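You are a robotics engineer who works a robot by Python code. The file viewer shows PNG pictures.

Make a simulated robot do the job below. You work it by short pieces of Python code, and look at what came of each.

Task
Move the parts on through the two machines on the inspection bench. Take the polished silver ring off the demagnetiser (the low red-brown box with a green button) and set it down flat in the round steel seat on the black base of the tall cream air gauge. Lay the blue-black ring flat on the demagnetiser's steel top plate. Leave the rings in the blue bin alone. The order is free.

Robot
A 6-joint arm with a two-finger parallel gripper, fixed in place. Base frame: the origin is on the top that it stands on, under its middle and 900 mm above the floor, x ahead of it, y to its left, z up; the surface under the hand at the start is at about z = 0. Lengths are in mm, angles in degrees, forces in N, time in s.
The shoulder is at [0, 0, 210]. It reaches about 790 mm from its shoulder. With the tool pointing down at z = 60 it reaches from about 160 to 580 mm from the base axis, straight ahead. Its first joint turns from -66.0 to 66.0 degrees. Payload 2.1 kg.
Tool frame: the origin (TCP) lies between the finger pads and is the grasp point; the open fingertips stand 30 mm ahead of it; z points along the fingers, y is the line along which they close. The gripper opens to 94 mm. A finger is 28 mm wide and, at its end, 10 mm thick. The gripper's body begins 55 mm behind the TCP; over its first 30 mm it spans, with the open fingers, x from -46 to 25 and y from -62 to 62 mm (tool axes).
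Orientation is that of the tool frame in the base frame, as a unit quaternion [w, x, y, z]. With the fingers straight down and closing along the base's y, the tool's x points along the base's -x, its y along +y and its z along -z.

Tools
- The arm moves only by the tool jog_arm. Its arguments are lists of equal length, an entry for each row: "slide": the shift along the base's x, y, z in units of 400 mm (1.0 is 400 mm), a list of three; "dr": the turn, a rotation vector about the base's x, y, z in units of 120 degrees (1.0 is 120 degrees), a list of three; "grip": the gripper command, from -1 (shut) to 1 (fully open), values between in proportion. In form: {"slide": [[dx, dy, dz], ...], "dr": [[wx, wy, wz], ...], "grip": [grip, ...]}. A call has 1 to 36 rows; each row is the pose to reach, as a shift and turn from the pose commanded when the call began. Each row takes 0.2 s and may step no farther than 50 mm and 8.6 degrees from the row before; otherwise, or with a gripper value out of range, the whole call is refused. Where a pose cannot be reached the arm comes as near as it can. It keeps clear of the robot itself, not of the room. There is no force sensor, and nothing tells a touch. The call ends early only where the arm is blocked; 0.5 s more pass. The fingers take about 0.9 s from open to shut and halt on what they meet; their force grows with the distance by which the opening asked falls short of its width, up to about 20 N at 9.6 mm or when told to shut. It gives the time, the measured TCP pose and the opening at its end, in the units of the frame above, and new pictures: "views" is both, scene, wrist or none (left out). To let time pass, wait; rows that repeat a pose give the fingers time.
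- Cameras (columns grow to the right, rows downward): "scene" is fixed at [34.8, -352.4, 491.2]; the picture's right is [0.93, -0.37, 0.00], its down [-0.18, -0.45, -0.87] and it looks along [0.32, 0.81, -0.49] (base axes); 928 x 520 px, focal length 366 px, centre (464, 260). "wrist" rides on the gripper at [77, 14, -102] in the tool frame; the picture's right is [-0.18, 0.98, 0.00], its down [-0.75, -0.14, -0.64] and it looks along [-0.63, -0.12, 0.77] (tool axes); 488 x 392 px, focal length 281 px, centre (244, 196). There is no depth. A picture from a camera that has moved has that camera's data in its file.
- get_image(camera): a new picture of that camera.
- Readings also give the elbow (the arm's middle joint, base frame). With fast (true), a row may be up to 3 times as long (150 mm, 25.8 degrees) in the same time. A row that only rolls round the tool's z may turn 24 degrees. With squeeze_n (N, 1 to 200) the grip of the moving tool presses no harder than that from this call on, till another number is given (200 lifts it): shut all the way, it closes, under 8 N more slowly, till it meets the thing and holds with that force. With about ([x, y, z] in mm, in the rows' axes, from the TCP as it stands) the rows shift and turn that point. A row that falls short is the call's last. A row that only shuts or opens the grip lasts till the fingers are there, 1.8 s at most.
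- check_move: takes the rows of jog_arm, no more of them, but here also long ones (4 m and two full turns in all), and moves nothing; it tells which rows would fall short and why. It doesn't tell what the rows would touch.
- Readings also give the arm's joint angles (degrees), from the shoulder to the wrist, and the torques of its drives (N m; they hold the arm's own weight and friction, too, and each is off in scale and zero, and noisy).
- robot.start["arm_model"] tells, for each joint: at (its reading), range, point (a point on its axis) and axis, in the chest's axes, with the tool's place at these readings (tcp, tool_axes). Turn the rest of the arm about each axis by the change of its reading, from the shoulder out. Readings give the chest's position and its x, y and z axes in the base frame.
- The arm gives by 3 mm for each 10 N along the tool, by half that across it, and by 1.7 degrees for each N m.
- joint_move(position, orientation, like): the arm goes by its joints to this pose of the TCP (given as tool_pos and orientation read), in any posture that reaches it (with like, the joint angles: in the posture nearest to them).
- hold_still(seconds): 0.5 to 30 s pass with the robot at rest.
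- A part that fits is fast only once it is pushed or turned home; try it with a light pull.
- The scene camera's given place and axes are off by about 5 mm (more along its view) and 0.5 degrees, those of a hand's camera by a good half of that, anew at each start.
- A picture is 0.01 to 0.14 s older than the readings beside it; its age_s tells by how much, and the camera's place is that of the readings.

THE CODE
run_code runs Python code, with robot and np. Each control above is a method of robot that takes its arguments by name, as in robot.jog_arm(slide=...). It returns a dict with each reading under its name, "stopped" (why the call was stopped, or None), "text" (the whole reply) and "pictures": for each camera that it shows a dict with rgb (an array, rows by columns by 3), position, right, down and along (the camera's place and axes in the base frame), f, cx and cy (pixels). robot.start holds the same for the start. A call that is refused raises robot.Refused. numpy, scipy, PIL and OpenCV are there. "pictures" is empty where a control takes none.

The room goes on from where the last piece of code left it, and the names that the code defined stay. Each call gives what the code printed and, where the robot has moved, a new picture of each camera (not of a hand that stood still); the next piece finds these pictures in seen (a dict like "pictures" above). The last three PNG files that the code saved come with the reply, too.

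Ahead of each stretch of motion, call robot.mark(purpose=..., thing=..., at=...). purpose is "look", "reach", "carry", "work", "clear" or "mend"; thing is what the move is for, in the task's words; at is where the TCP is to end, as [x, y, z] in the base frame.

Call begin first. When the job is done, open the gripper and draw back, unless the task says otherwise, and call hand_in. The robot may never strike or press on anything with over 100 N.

Request:
begin()

```text
The code runs in /workdir/runs/start0.
t: 0.0
tool_pos: [287.4, 124.6, 343.6]
orientation: [0.0, 0.001, 1.0, 0.0]
finger_gap: 93.9
joint angles: [-23.4, -5.3, 0.0, 71.0, 0.0, 90.0, 23.4]
joint torques: [-0.34, -4.75, 0.24, -6.5, 0.05, -0.05, 0.03]
elbow: [-20.6, -8.5, 457.8]
chest position: [-0.1, 0.3, 210.9]
chest axes: [[1.0, 0.0, 0.0], [0.0, 1.0, 0.0], [0.0, 0.0, 1.0]]
at 0 s; pictures: scene, wrist
```

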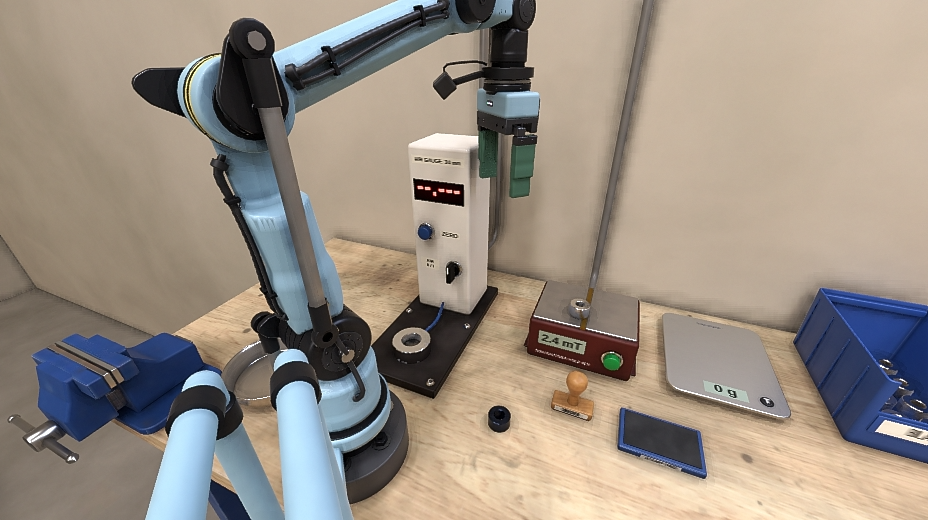

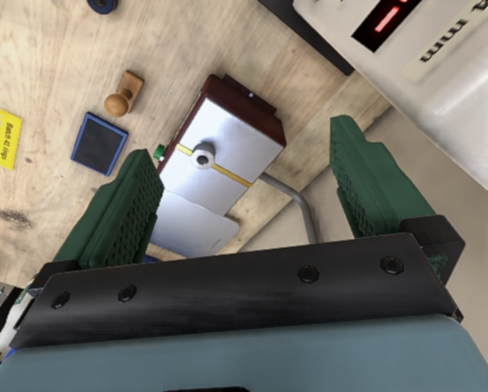

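```python
from PIL import Image
import cv2, json
s=robot.start
print(s.keys())
for k,v in s.items():
    if k!='pictures': print(k,v)
for k,p in s['pictures'].items():
    print(k,{a:b for a,b in p.items() if a!='rgb'})
sc=s['pictures']['scene']; wr=s['pictures']['wrist']
def crop(p,x0,y0,x1,y1,k,name):
    im=Image.fromarray(p['rgb']).crop((x0,y0,x1,y1)).resize(((x1-x0)*k,(y1-y0)*k),Image.LANCZOS); im.save(name)
crop(sc,360,270,660,450,4,'a.png')
crop(wr,60,0,300,260,4,'b.png')
crop(sc,0,0,928,520,2,'c.png')
```

```text
dict_keys(['stopped', 'text', 't', 'tool_pos', 'orientation', 'finger_gap', 'joint angles', 'joint torques', 'elbow', 'chest position', 'chest axes', 'pictures', 'arm_model'])
stopped None
text t: 0.0
tool_pos: [287.4, 124.6, 343.6]
orientation: [0.0, 0.001, 1.0, 0.0]
finger_gap: 93.9
joint angles: [-23.4, -5.3, 0.0, 71.0, 0.0, 90.0, 23.4]
joint torques: [-0.34, -4.75, 0.24, -6.5, 0.05, -0.05, 0.03]
elbow: [-20.6, -8.5, 457.8]
chest position: [-0.1, 0.3, 210.9]
chest axes: [[1.0, 0.0, 0.0], [0.0, 1.0, 0.0], [0.0, 0.0, 1.0]]
t 0.0
tool_pos [287.4, 124.6, 343.6]
orientation [0.0, 0.001, 1.0, 0.0]
finger_gap 93.9
joint angles [-23.4, -5.3, 0.0, 71.0, 0.0, 90.0, 23.4]
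joint torques [-0.34, -4.75, 0.24, -6.5, 0.05, -0.05, 0.03]
elbow [-20.6, -8.5, 457.8]
chest position [-0.1, 0.3, 210.9]
chest axes [[1.0, 0.0, 0.0], [0.0, 1.0, 0.0], [0.0, 0.0, 1.0]]
arm_model {'at': [-23.44, -5.29, 0.0, 71.03, 0.0, 89.99, 23.43], 'range': [[-64.0, 64.0], [-52.0, 84.0], [0.0, 0.0], [28.0, 167.0], [-164.0, 164.0], [-115.0, 115.0], [-172.0, 172.0]], 'point': [[0.0, 0.0, -110.0], [0.0, 0.0, 0.0], [-6.3, -2.8, 74.7], [-21.2, -9.2, 248.9], [195.8, 84.9, 330.2], [287.5, 124.6, 330.2], [287.5, 124.6, 269.2]], 'axis': [[0.0, 0.0, -1.0], [0.0, 0.0, 0.0], [0.0, 0.0, 0.0], [0.0, 0.0, 0.0], [0.9175, 0.3977, 0.0], [-0.3977, 0.9175, 0.0001], [0.0001, 0.0001, -1.0]], 'slides': [False, False, False, False, False, False, False], 'tcp': [287.5, 124.6, 134.2], 'tool_axes': [[-1.0, 0.0, -0.0001], [0.0, 1.0, 0.0001], [0.0001, 0.0001, -1.0]]}
scene {'position': array([  34.8, -352.4,  491.2]), 'right': array([ 0.9293, -0.3694,  0.    ]), 'down': array([-0.1795, -0.4517, -0.8739]), 'along': array([ 0.3228,  0.8121, -0.4861]), 'f': 365.8, 'cx': 464.0, 'cy': 260.0, 'age_s': 0.027}
wrist {'position': array([211.4, 138.7, 445.7]), 'right': array([ 0.1839,  0.9829, -0.0013]), 'down': array([ 0.7537, -0.1401,  0.6422]), 'along': array([ 0.6311, -0.1191, -0.7666]), 'f': 281.4, 'cx': 244.0, 'cy': 196.0, 'age_s': 0.049}
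at 0 s; pictures: a.png, b.png, c.png
```

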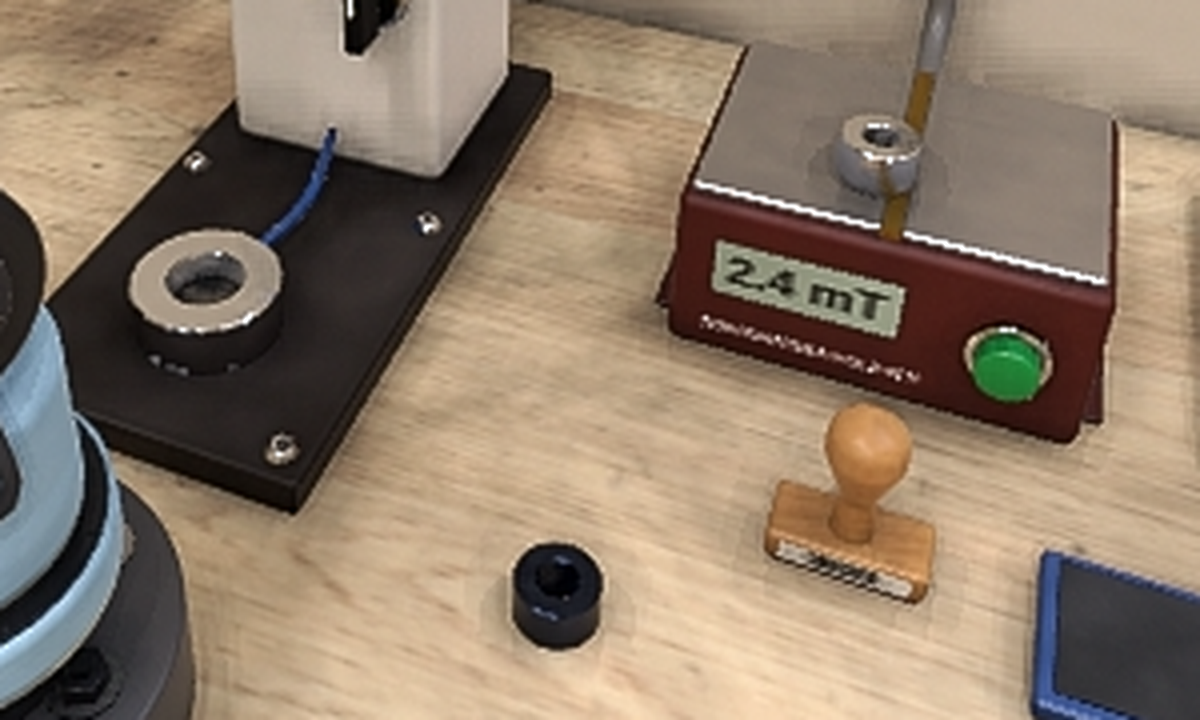

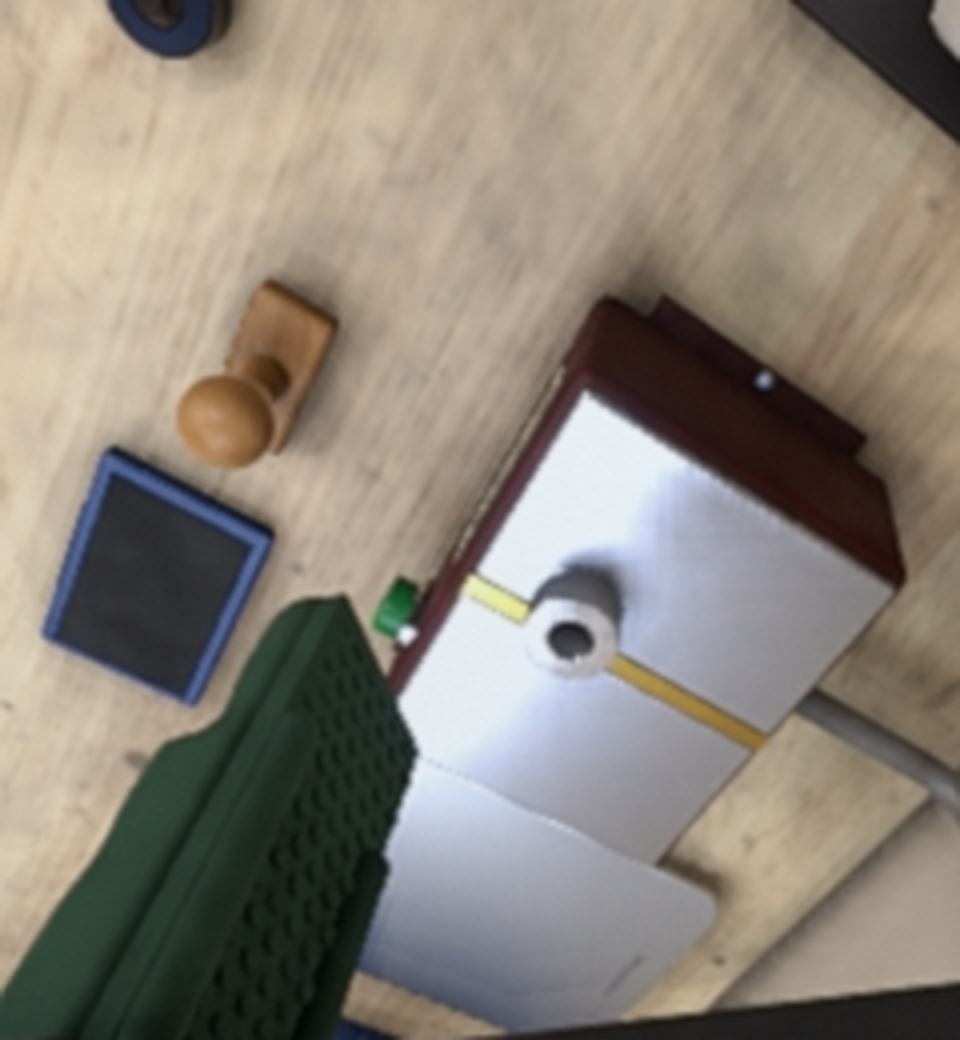

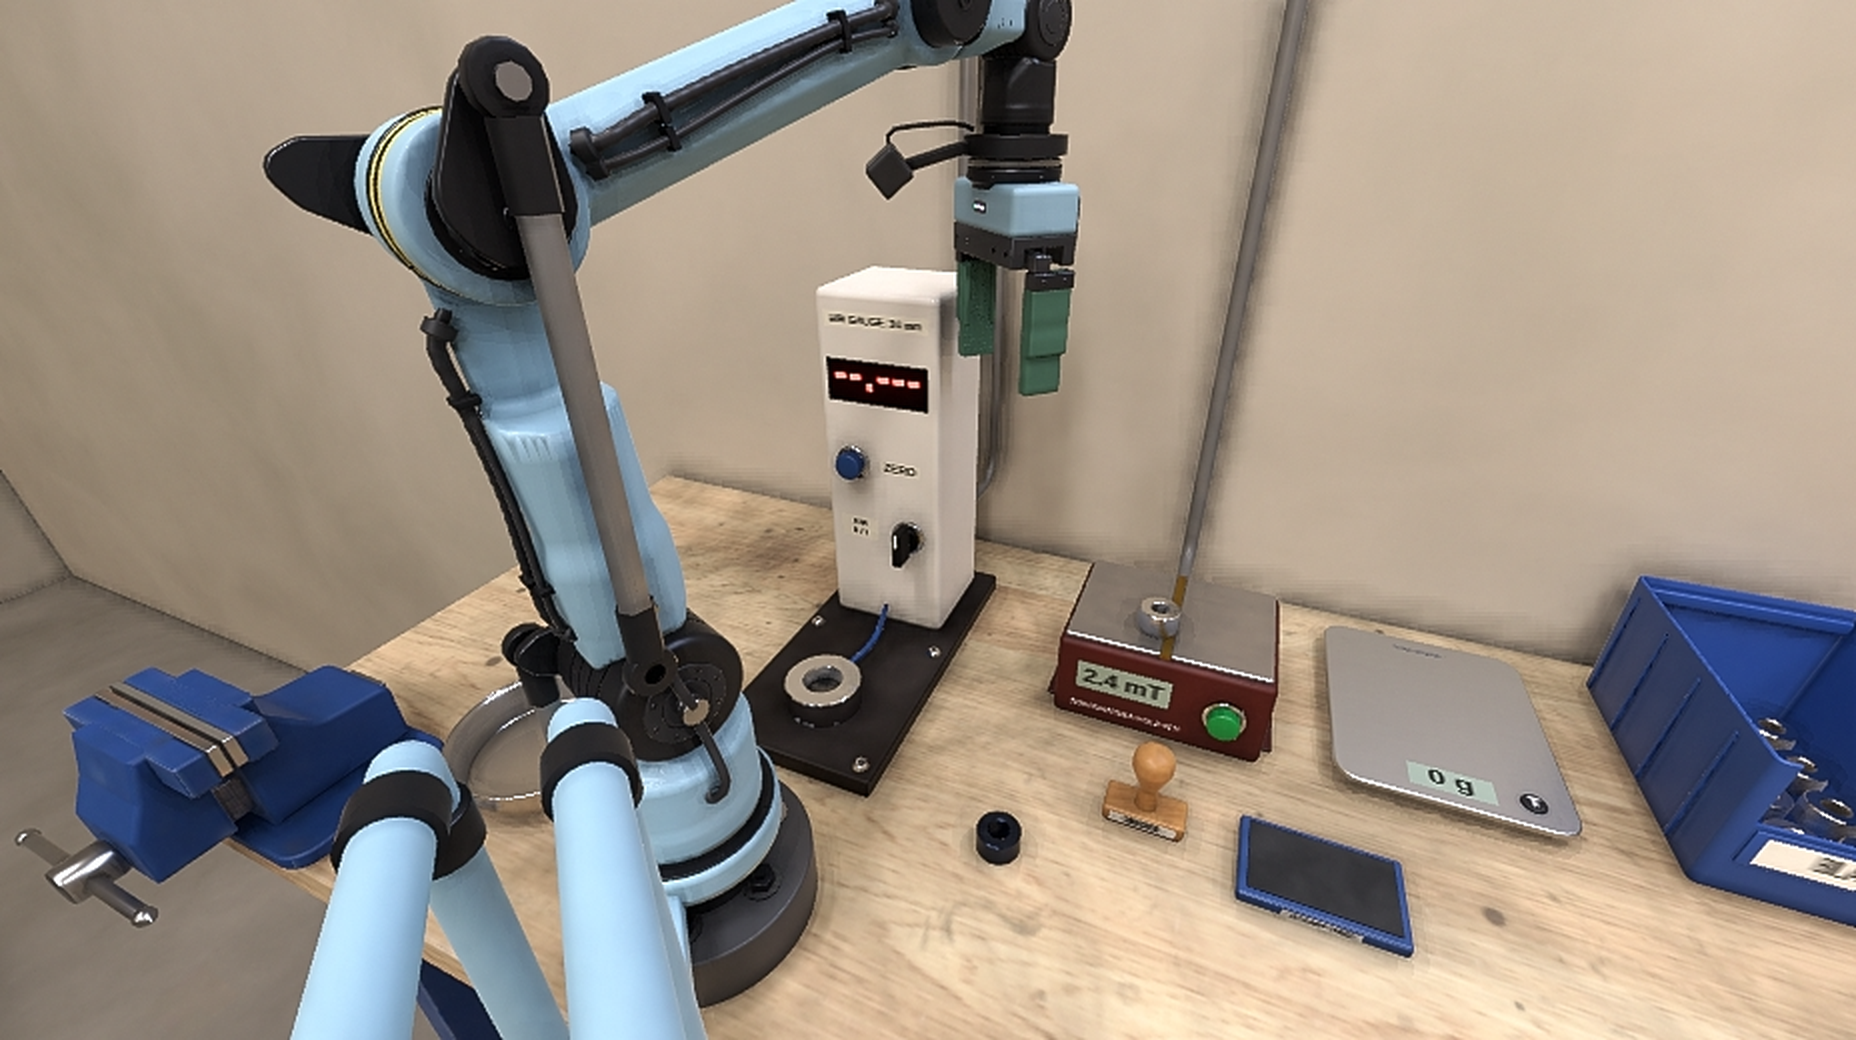

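```python
def ray(p,u,v):
    d=p['along']+p['right']*(u-p['cx'])/p['f']+p['down']*(v-p['cy'])/p['f']
    return np.array(p['position'],float), d/np.linalg.norm(d)
def onz(p,u,v,z):
    o,d=ray(p,u,v); return o+d*(z-o[2])/d[2]
def tri(*obs):
    A=np.zeros((3,3));b=np.zeros(3);R=[]
    for p,u,v in obs:
        o,d=ray(p,u,v);M=np.eye(3)-np.outer(d,d);A+=M;b+=M@o;R.append((o,M))
    X=np.linalg.solve(A,b)
    return X,[round(float(np.linalg.norm(M@(X-o))),1) for o,M in R]
def proj(p,X):
    X=np.asarray(X,float)-p['position']
    z=X@p['along']
    return np.stack([p['cx']+p['f']*(X@p['right'])/z,p['cy']+p['f']*(X@p['down'])/z],-1)
np.set_printoptions(precision=1,suppress=True)
A=lambda x,y:(sc,360+x/4,270+y/4)
B=lambda x,y:(wr,60+x/4,y/4)
print('silver top',tri(A(880,135),B(570,638)))
print('plate front left',tri(A(695,183),B(587,390)))
print('plate back left',tri(A(750,45),B(893,592)))
print('stripe front',tri(A(893,238),B(470,583)))
print('stripe back',tri(A(926,73),B(760,742)))
print('stamp knob',tri(A(868,447),B(226,420)))
print('pad',tri(A(1043,553),B(272,535)))
print('dark top',tri(A(557,575),B(165,5)))
for z in (0,10,20,25,30,35,40,50): print(z,'seat',onz(*A(206,277),z),'dark',onz(*A(557,575),z))
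print('base corner',onz(*A(295,512),0), onz(*A(550,98),0))
crop(sc,380,315,445,375,14,'a.png')
crop(sc,555,285,605,335,16,'b.png')
crop(sc,475,395,525,445,16,'c.png')
```

```text
silver top (array([403.8,  45.4, 124.4]), [0.9, 0.9])
plate front left (array([330.5,  69.3, 103. ]), [0.5, 0.5])
plate back left (array([416.1, 155.4, 103. ]), [1.6, 1.6])
stripe front (array([389.2,  10.7, 100.3]), [0.2, 0.2])
stripe back (array([473.7,  98.4, 105.9]), [1.1, 1.1])
stamp knob (array([328.1, -59.3,  75.3]), [1.0, 1.0])
pad (array([393.2, -90.9,  24.4]), [1.5, 1.5])
dark top (array([216.2, -38.2,  33.8]), [0.8, 0.8])
0 seat [144.3 205.6   0. ] dark [228.7 -14.7   0. ]
10 seat [142.  194.2  10. ] dark [224.8 -21.6  10. ]
20 seat [139.8 182.9  20. ] dark [220.8 -28.5  20. ]
25 seat [138.7 177.2  25. ] dark [218.8 -31.9  25. ]
30 seat [137.6 171.5  30. ] dark [216.9 -35.4  30. ]
35 seat [136.5 165.8  35. ] dark [214.9 -38.8  35. ]
40 seat [135.4 160.1  40. ] dark [212.9 -42.2  40. ]
50 seat [133.1 148.8  50. ] dark [209.  -49.1  50. ]
base corner [142.1  52.4   0. ] [372.6 283.2   0. ]
at 0 s; pictures: a.png, b.png, c.png
```

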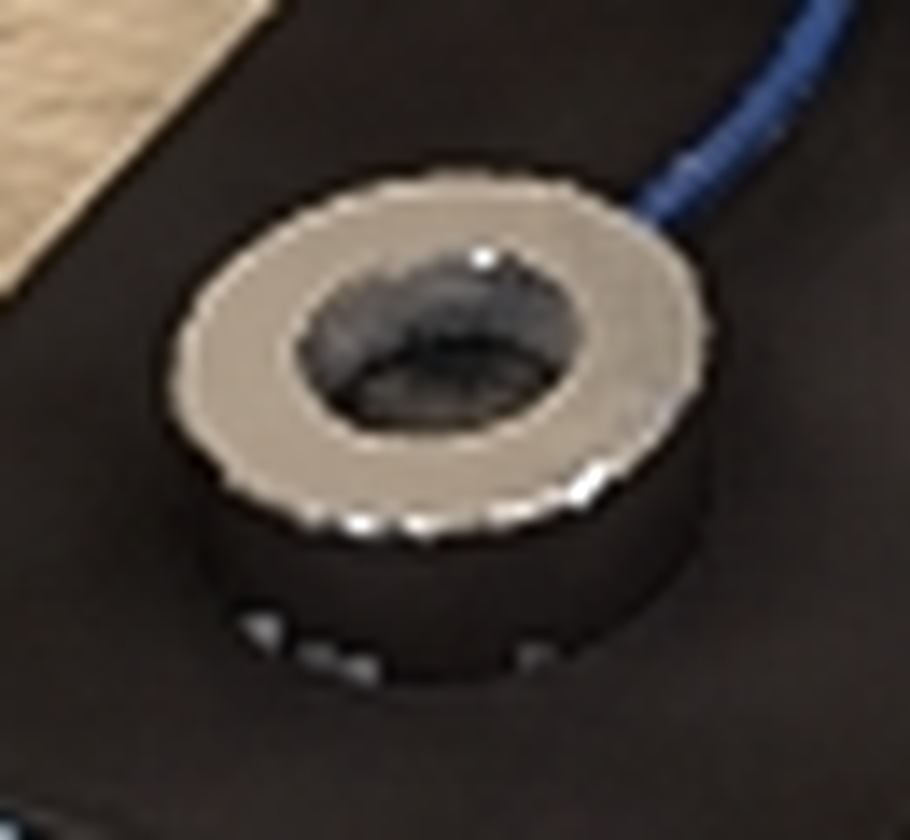

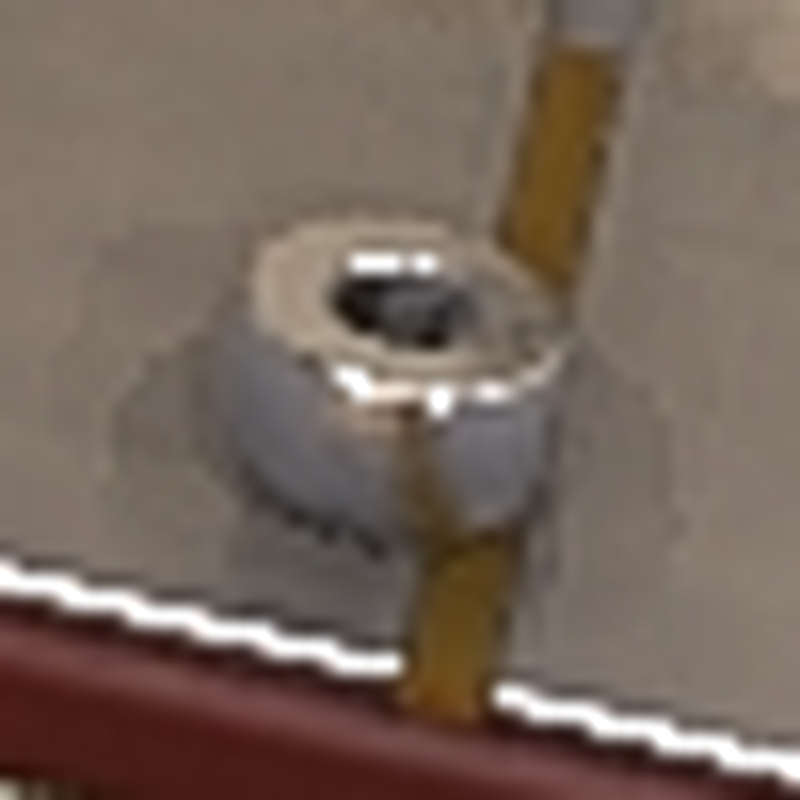

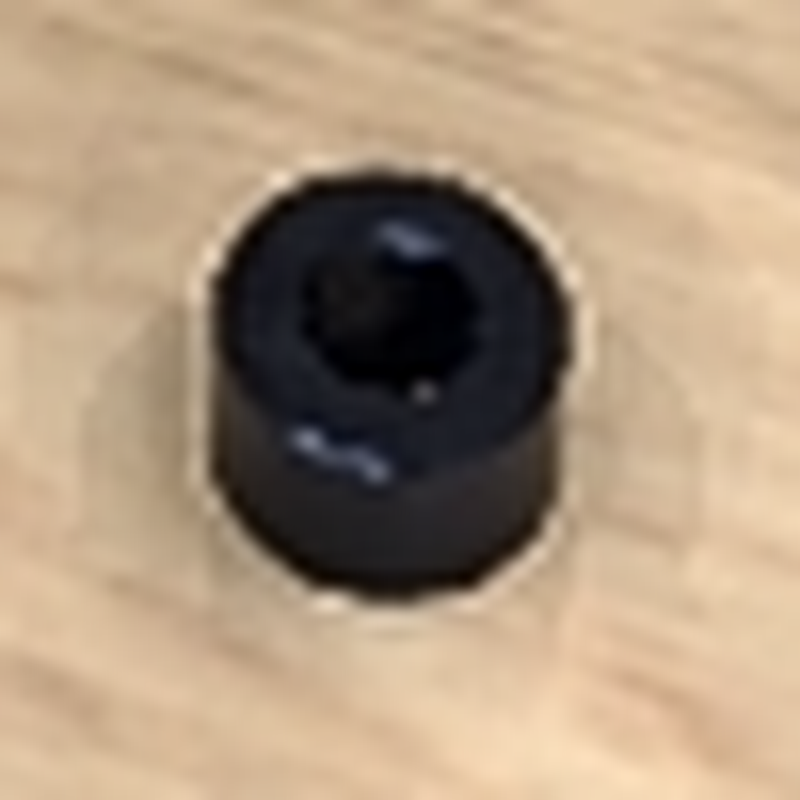

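```python
from scipy.optimize import least_squares
from scipy.ndimage import map_coordinates
from scipy.spatial.transform import Rotation as Rot
def circ(c,r,n=180,a0=0,a1=360):
    a=np.radians(np.linspace(a0,a1,n,endpoint=False)); return np.c_[c[0]+r*np.cos(a),c[1]+r*np.sin(a),np.full(n,float(c[2]))]
def overlay(p,box,k,curves,name):
    x0,y0,x1,y1=box
    im=np.array(Image.fromarray(p['rgb']).crop(box).resize(((x1-x0)*k,(y1-y0)*k),Image.BICUBIC))
    cols=[(255,0,0),(0,255,0),(0,160,255),(255,255,0),(255,0,255),(0,255,255)]
    for i,C in enumerate(curves):
        uv=proj(p,C) if C.shape[1]==3 else C
        for u,v in uv[::2] if C.shape[1]==3 else uv: cv2.circle(im,(int(round((u-x0)*k)),int(round((v-y0)*k))),1,cols[i%6],-1)
    Image.fromarray(im).save(name)
def fitz(p,pts,z):
    P=np.array([onz(p,u,v,z) for u,v in pts])[:,:2]
    f=lambda q:np.linalg.norm(P-q[:2],axis=1)-q[2]
    r=least_squares(f,[*P.mean(0),15]);return r.x,np.abs(r.fun).max()
S=lambda L:[(380+x/14,315+y/14) for x,y in L]
outer=S([(170,380),(215,272),(330,197),(460,172),(600,190),(690,255),(710,335),(670,430),(560,505),(420,535),(290,515),(200,450)])
inner=S([(298,355),(340,290),(430,252),(520,252),(582,320),(540,395),(430,435),(340,415)])
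for z in (30,40,50): print(z,fitz(sc,outer,z),fitz(sc,inner,z))
D=lambda L:[(475+x/16,395+y/16) for x,y in L]
dt=D([(212,320),(250,220),(380,170),(500,205),(572,320),(530,420),(390,480)])
db=D([(212,465),(270,555),(390,602),(500,565),(560,460)])
for z in (0,10): print('dark bottom',z,fitz(sc,db,z))
for z in (18,20,22,24,30,32): print('dark top',z,fitz(sc,dt,z))
# column
for nm,(u,v) in dict(fr=(470.7,314.2),fl=(420,302),br=(487,287.5)).items(): print(nm,onz(sc,u,v,15))
print('base',onz(sc,*A(295,512)[1:],0),onz(sc,*A(297,487)[1:],12),onz(sc,*A(297,487)[1:],15))
c=onz(sc,470.7,314.2,15)
for z in (300,320,340,360): print(z,proj(sc,[c[0],c[1],z]))
q,_=fitz(sc,outer,40); qi,_=fitz(sc,inner,40)
overlay(sc,(380,315,445,375),14,[circ([*q[:2],40],q[2]),circ([*qi[:2],40],qi[2]),circ([*qi[:2],26],qi[2]),circ([*q[:2],15],q[2])],'a.png')
```

```text
30 (array([137.7, 170.6,  35.8]), np.float64(0.40204339158723457)) (array([137.8, 171.6,  18.5]), np.float64(0.9001078675801466))
40 (array([135.5, 159.2,  35. ]), np.float64(0.39332605911738483)) (array([135.6, 160.2,  18.1]), np.float64(0.8805912183437528))
50 (array([133.2, 147.9,  34.2]), np.float64(0.38460872582610506)) (array([133.3, 148.9,  17.7]), np.float64(0.8610745675277087))
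dark bottom 0 (array([221.1, -29. ,  16.8]), np.float64(0.3119189042932291))
dark bottom 10 (array([217.3, -35.6,  16.4]), np.float64(0.30556876283246126))
dark top 18 (array([220.9, -29.1,  16.9]), np.float64(0.6594764482042059))
dark top 20 (array([220.2, -30.4,  16.9]), np.float64(0.6566891427068242))
dark top 22 (array([219.4, -31.8,  16.8]), np.float64(0.6539018371013512))
dark top 24 (array([218.6, -33.2,  16.7]), np.float64(0.65111453186163))
dark top 30 (array([216.2, -37.3,  16.5]), np.float64(0.6427526159034951))
dark top 32 (array([215.4, -38.6,  16.4]), np.float64(0.6399653102976792))
fr [277.1 218.8  15. ]
fl [189.4 301.   15. ]
br [352.2 299.1  15. ]
base [142.1  52.4   0. ] [144.   54.2  12. ] [143.4  51.6  15. ]
300 [472.2 182.6]
320 [472.3 171.1]
340 [472.4 159.4]
360 [472.6 147.2]
at 0 s; pictures: a.png
```

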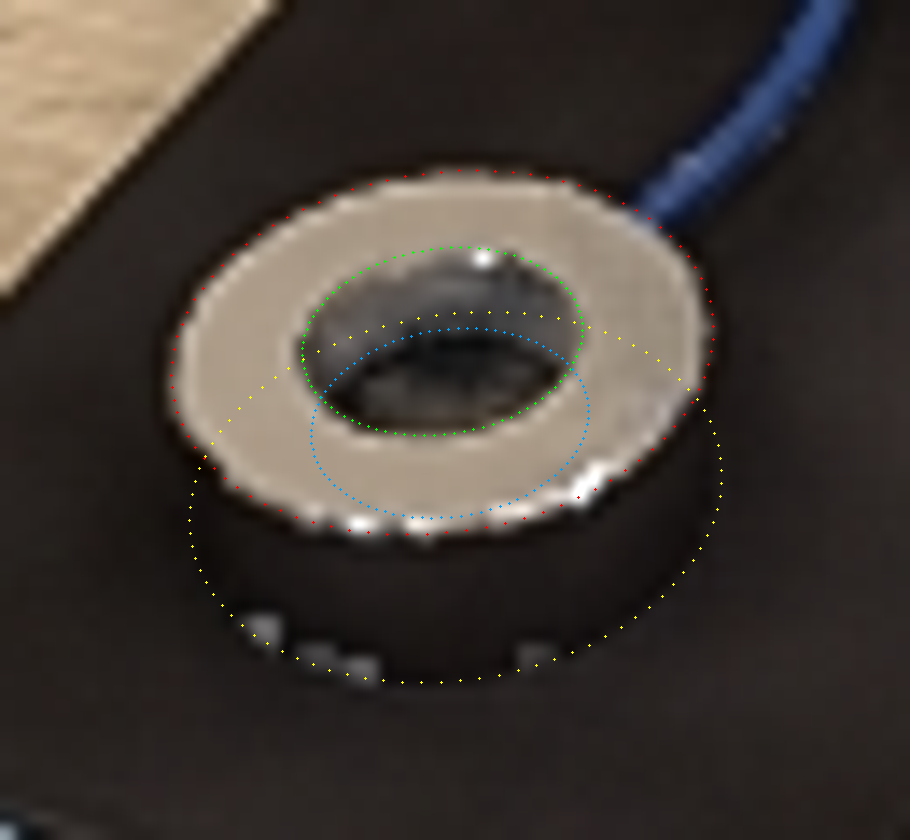

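```python
from scipy.interpolate import CubicSpline
R0=np.diag([-1.,1,-1])
cmd=dict(p=np.array([287.5,124.6,344.0]),yaw=0.0,gap=94.0)
log=[]
def g2(gap): return float(np.clip(gap/47-1,-1,1))
def bez(P,n=400):
    P=np.array(P,float);t=np.linspace(0,1,n)[:,None]
    from math import comb
    k=len(P)-1
    return sum(comb(k,i)*t**i*(1-t)**(k-i)*P[i] for i in range(k+1))
def plan(C,yaw=None,gap=None,vmax=42,n=None,yr=(0,1),gr=(0,1)):
    C=np.array(C,float)
    sl=np.r_[0,np.cumsum(np.linalg.norm(np.diff(C,axis=0),axis=1))];L=sl[-1]
    yaw=cmd['yaw'] if yaw is None else yaw; gap=cmd['gap'] if gap is None else gap
    if n is None: n=max(2,int(np.ceil(1.5*L/vmax)))
    while True:
        t=np.arange(1,n+1)/n; s=3*t**2-2*t**3
        P=np.c_[[np.interp(s*L,sl,C[:,i]) for i in range(3)]].T
        Y=cmd['yaw']+(yaw-cmd['yaw'])*np.clip((s-yr[0])/(yr[1]-yr[0]),0,1)
        G=cmd['gap']+(gap-cmd['gap'])*np.clip((s-gr[0])/(gr[1]-gr[0]),0,1)
        if np.abs(np.diff(np.r_[cmd['yaw'],Y])).max()<8.3: break
        n+=1
    return P,Y,G
def rows(P,Y,G):
    return dict(slide=((P-cmd['p'])/400).tolist(),dr=[[0,0,float((y-cmd['yaw'])/120)] for y in Y],grip=[g2(g) for g in G])
def go(P,Y,G,views='both',**kw):
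    r=robot.jog_arm(**rows(P,Y,G),views=views,**kw)
    cmd.update(p=P[-1].copy(),yaw=float(Y[-1]),gap=float(G[-1]))
    log.append(r);print(r['text']);return r
tgt=np.array([403,45,192.])
pl=plan(bez([cmd['p'],[370,68,310],[403,45,255],tgt]),yaw=6,gap=62)
print(robot.check_move(**rows(*pl))['text'])
# feasibility of later poses
for p_,y_ in (([136,160,72],47),([136,160,140],47),([220,-30,38],-8),([430,55,135],6)):
    print(robot.check_move(**rows(np.array([p_],float),[y_],[62]))['text'])
robot.mark(purpose='reach',thing='polished silver ring',at=[403,45,147])
r1=go(*pl)
```

```text
every row is in reach
every row is in reach
every row is in reach
every row is in reach
every row is in reach
t: 2.6
tool_pos: [404.7, 43.3, 190.6]
orientation: [0.0, -0.05, 0.999, 0.0]
finger_gap: 62.3
joint angles: [-6.2, 15.2, 0.0, 105.0, 0.0, 90.0, 0.4]
joint torques: [-0.21, -7.86, 0.29, -6.67, 0.03, -0.06, 0.04]
elbow: [62.0, 5.1, 451.5]
joints allow a turn about the tool's z of: [170.0, -170.0]
chest position: [-0.1, 0.3, 210.9]
chest axes: [[1.0, 0.0, 0.0], [0.0, 1.0, 0.0], [0.0, 0.0, 1.0]]
at 3 s; pictures: scene, wrist
```

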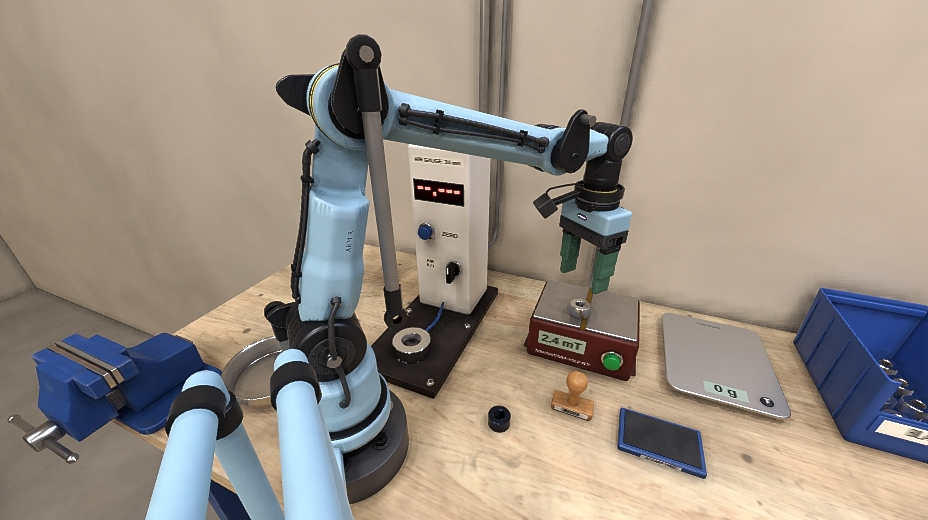

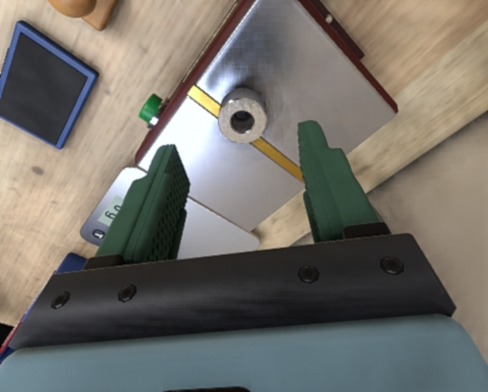

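```python
w1=seen['wrist'];s1=seen['scene']
np.set_printoptions(precision=2,suppress=True)
print({a:b for a,b in w1.items() if a!='rgb'})
print({a:b for a,b in r1['pictures']['wrist'].items() if a!='rgb'})
crop(w1,205,75,285,155,12,'a.png')
crop(w1,130,60,410,270,4,'b.png')
crop(s1,540,200,650,340,7,'c.png')
```

```text
{'position': array([328. ,  48.6, 291.6]), 'right': array([ 0.08,  1.  , -0.  ]), 'down': array([ 0.76, -0.06,  0.64]), 'along': array([ 0.64, -0.06, -0.77]), 'f': 281.4, 'cx': 244.0, 'cy': 196.0, 'age_s': 0.049}
{'position': array([328. ,  48.6, 291.6]), 'right': array([ 0.08,  1.  , -0.  ]), 'down': array([ 0.76, -0.06,  0.64]), 'along': array([ 0.64, -0.06, -0.77]), 'f': 281.4, 'cx': 244.0, 'cy': 196.0, 'age_s': 0.049}
at 3 s; pictures: a.png, b.png, c.png
```

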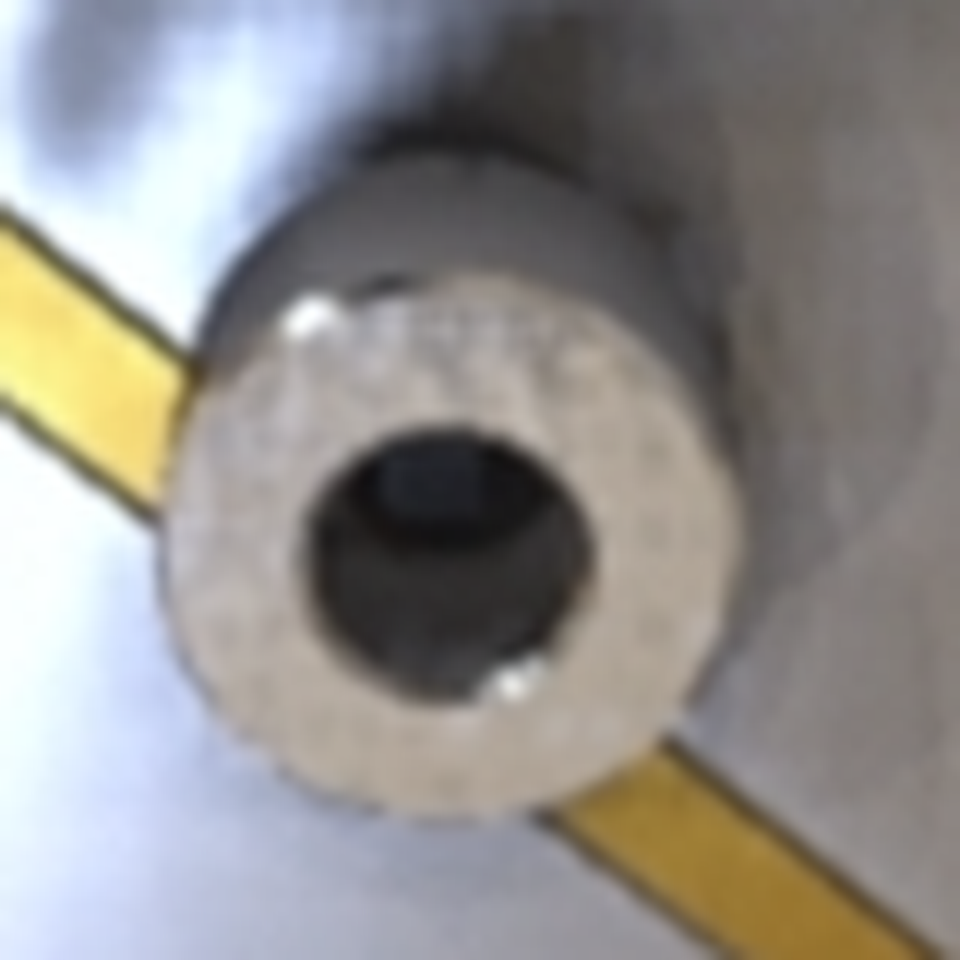

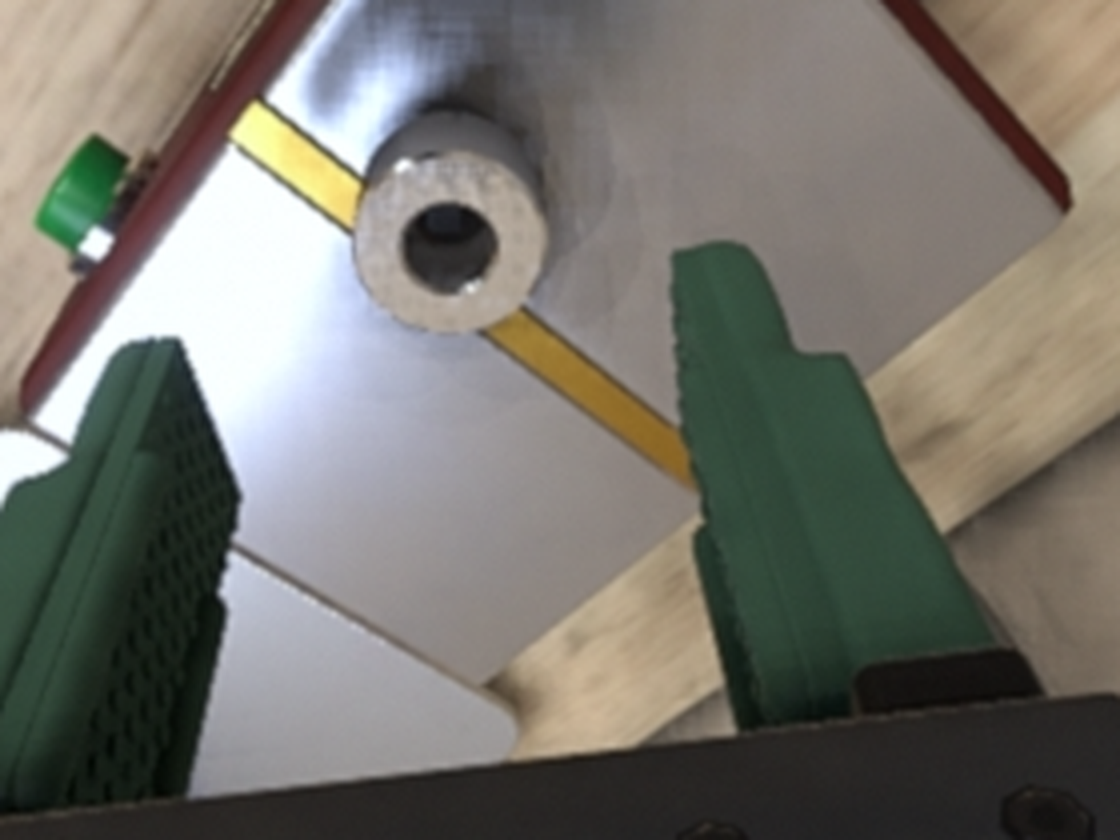

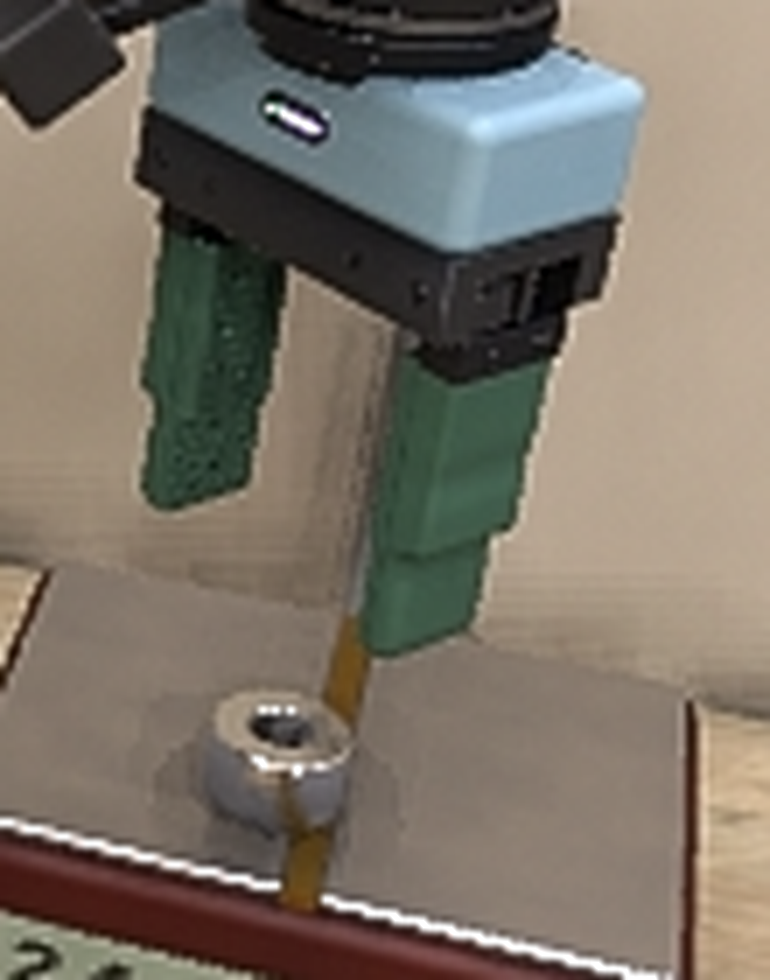

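```python
def sheet(items,name,h=16,k=10,cols=4):
    # items: (pic,u,v,label); draws a cross at u,v (pixel-edge coordinates)
    T=2*h*k;rowsn=(len(items)+cols-1)//cols
    out=np.zeros((rowsn*T,cols*T,3),np.uint8)
    for i,(p,u,v,l) in enumerate(items):
        M=np.array([[1/k,0,u-h-0.5+0.5/k],[0,1/k,v-h-0.5+0.5/k]])
        t=cv2.warpAffine(np.ascontiguousarray(p['rgb']),M,(T,T),flags=cv2.INTER_CUBIC|cv2.WARP_INVERSE_MAP)
        c=T//2
        for a,b in (((c-14,c),(c-4,c)),((c+4,c),(c+14,c)),((c,c-14),(c,c-4)),((c,c+4),(c,c+14))): cv2.line(t,a,b,(255,0,0),1)
        cv2.putText(t,f'{l} {u:.1f},{v:.1f}',(4,16),0,0.5,(0,255,255),1)
        out[(i//cols)*T:(i//cols+1)*T,(i%cols)*T:(i%cols+1)*T]=t
    Image.fromarray(out).save(name)
sheet([(w1,242.6,122.1,'ring'),(wr,202.5,159.7,'ring'),(sc,580.2,304.0,'ring'),(w1,191,89.2,'strF'),
(wr,177.3,146,'strF'),(sc,583,329.5,'strF'),(w1,396.5,112.5,'BL'),(wr,283.2,148,'BL'),
(sc,547.5,281.3,'BL'),(w1,137,164,'FR'),(sc,636.3,340,'FR'),(w1,251.5,230.5,'BR')],'a.png')
sheet([(w1,174.7,144.7,'tipL+'),(w1,190,184,'tipL-'),(w1,298.3,123,'tipR+'),(wr,146.3,149,'tipL+'),
(wr,164.3,187.5,'tipL-'),(wr,331,117,'tipR+'),(s1,563.5,273,'farF'),(s1,575.6,269.5,'farB'),
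(s1,595.5,294,'nearF'),(s1,607.5,290,'nearB'),(sc,511,197,'near0F'),(sc,529,195.5,'near0B')],'b.png')
sheet([(w1,98.5,74.5,'pad1'),(wr,128,133.7,'pad1'),(sc,620.7,408.2,'pad1'),(w1,19,20,'pad2'),
(wr,87.5,112,'pad2'),(sc,618,445,'pad2'),(w1,60,149,'pad3'),(wr,108.5,176,'pad3'),
(sc,702,431,'pad3'),(w1,329,19,'screw'),(wr,251.2,95,'screw'),(sc,638,298.5,'BR')],'c.png')
```

```text
at 3 s; pictures: a.png, b.png, c.png
```

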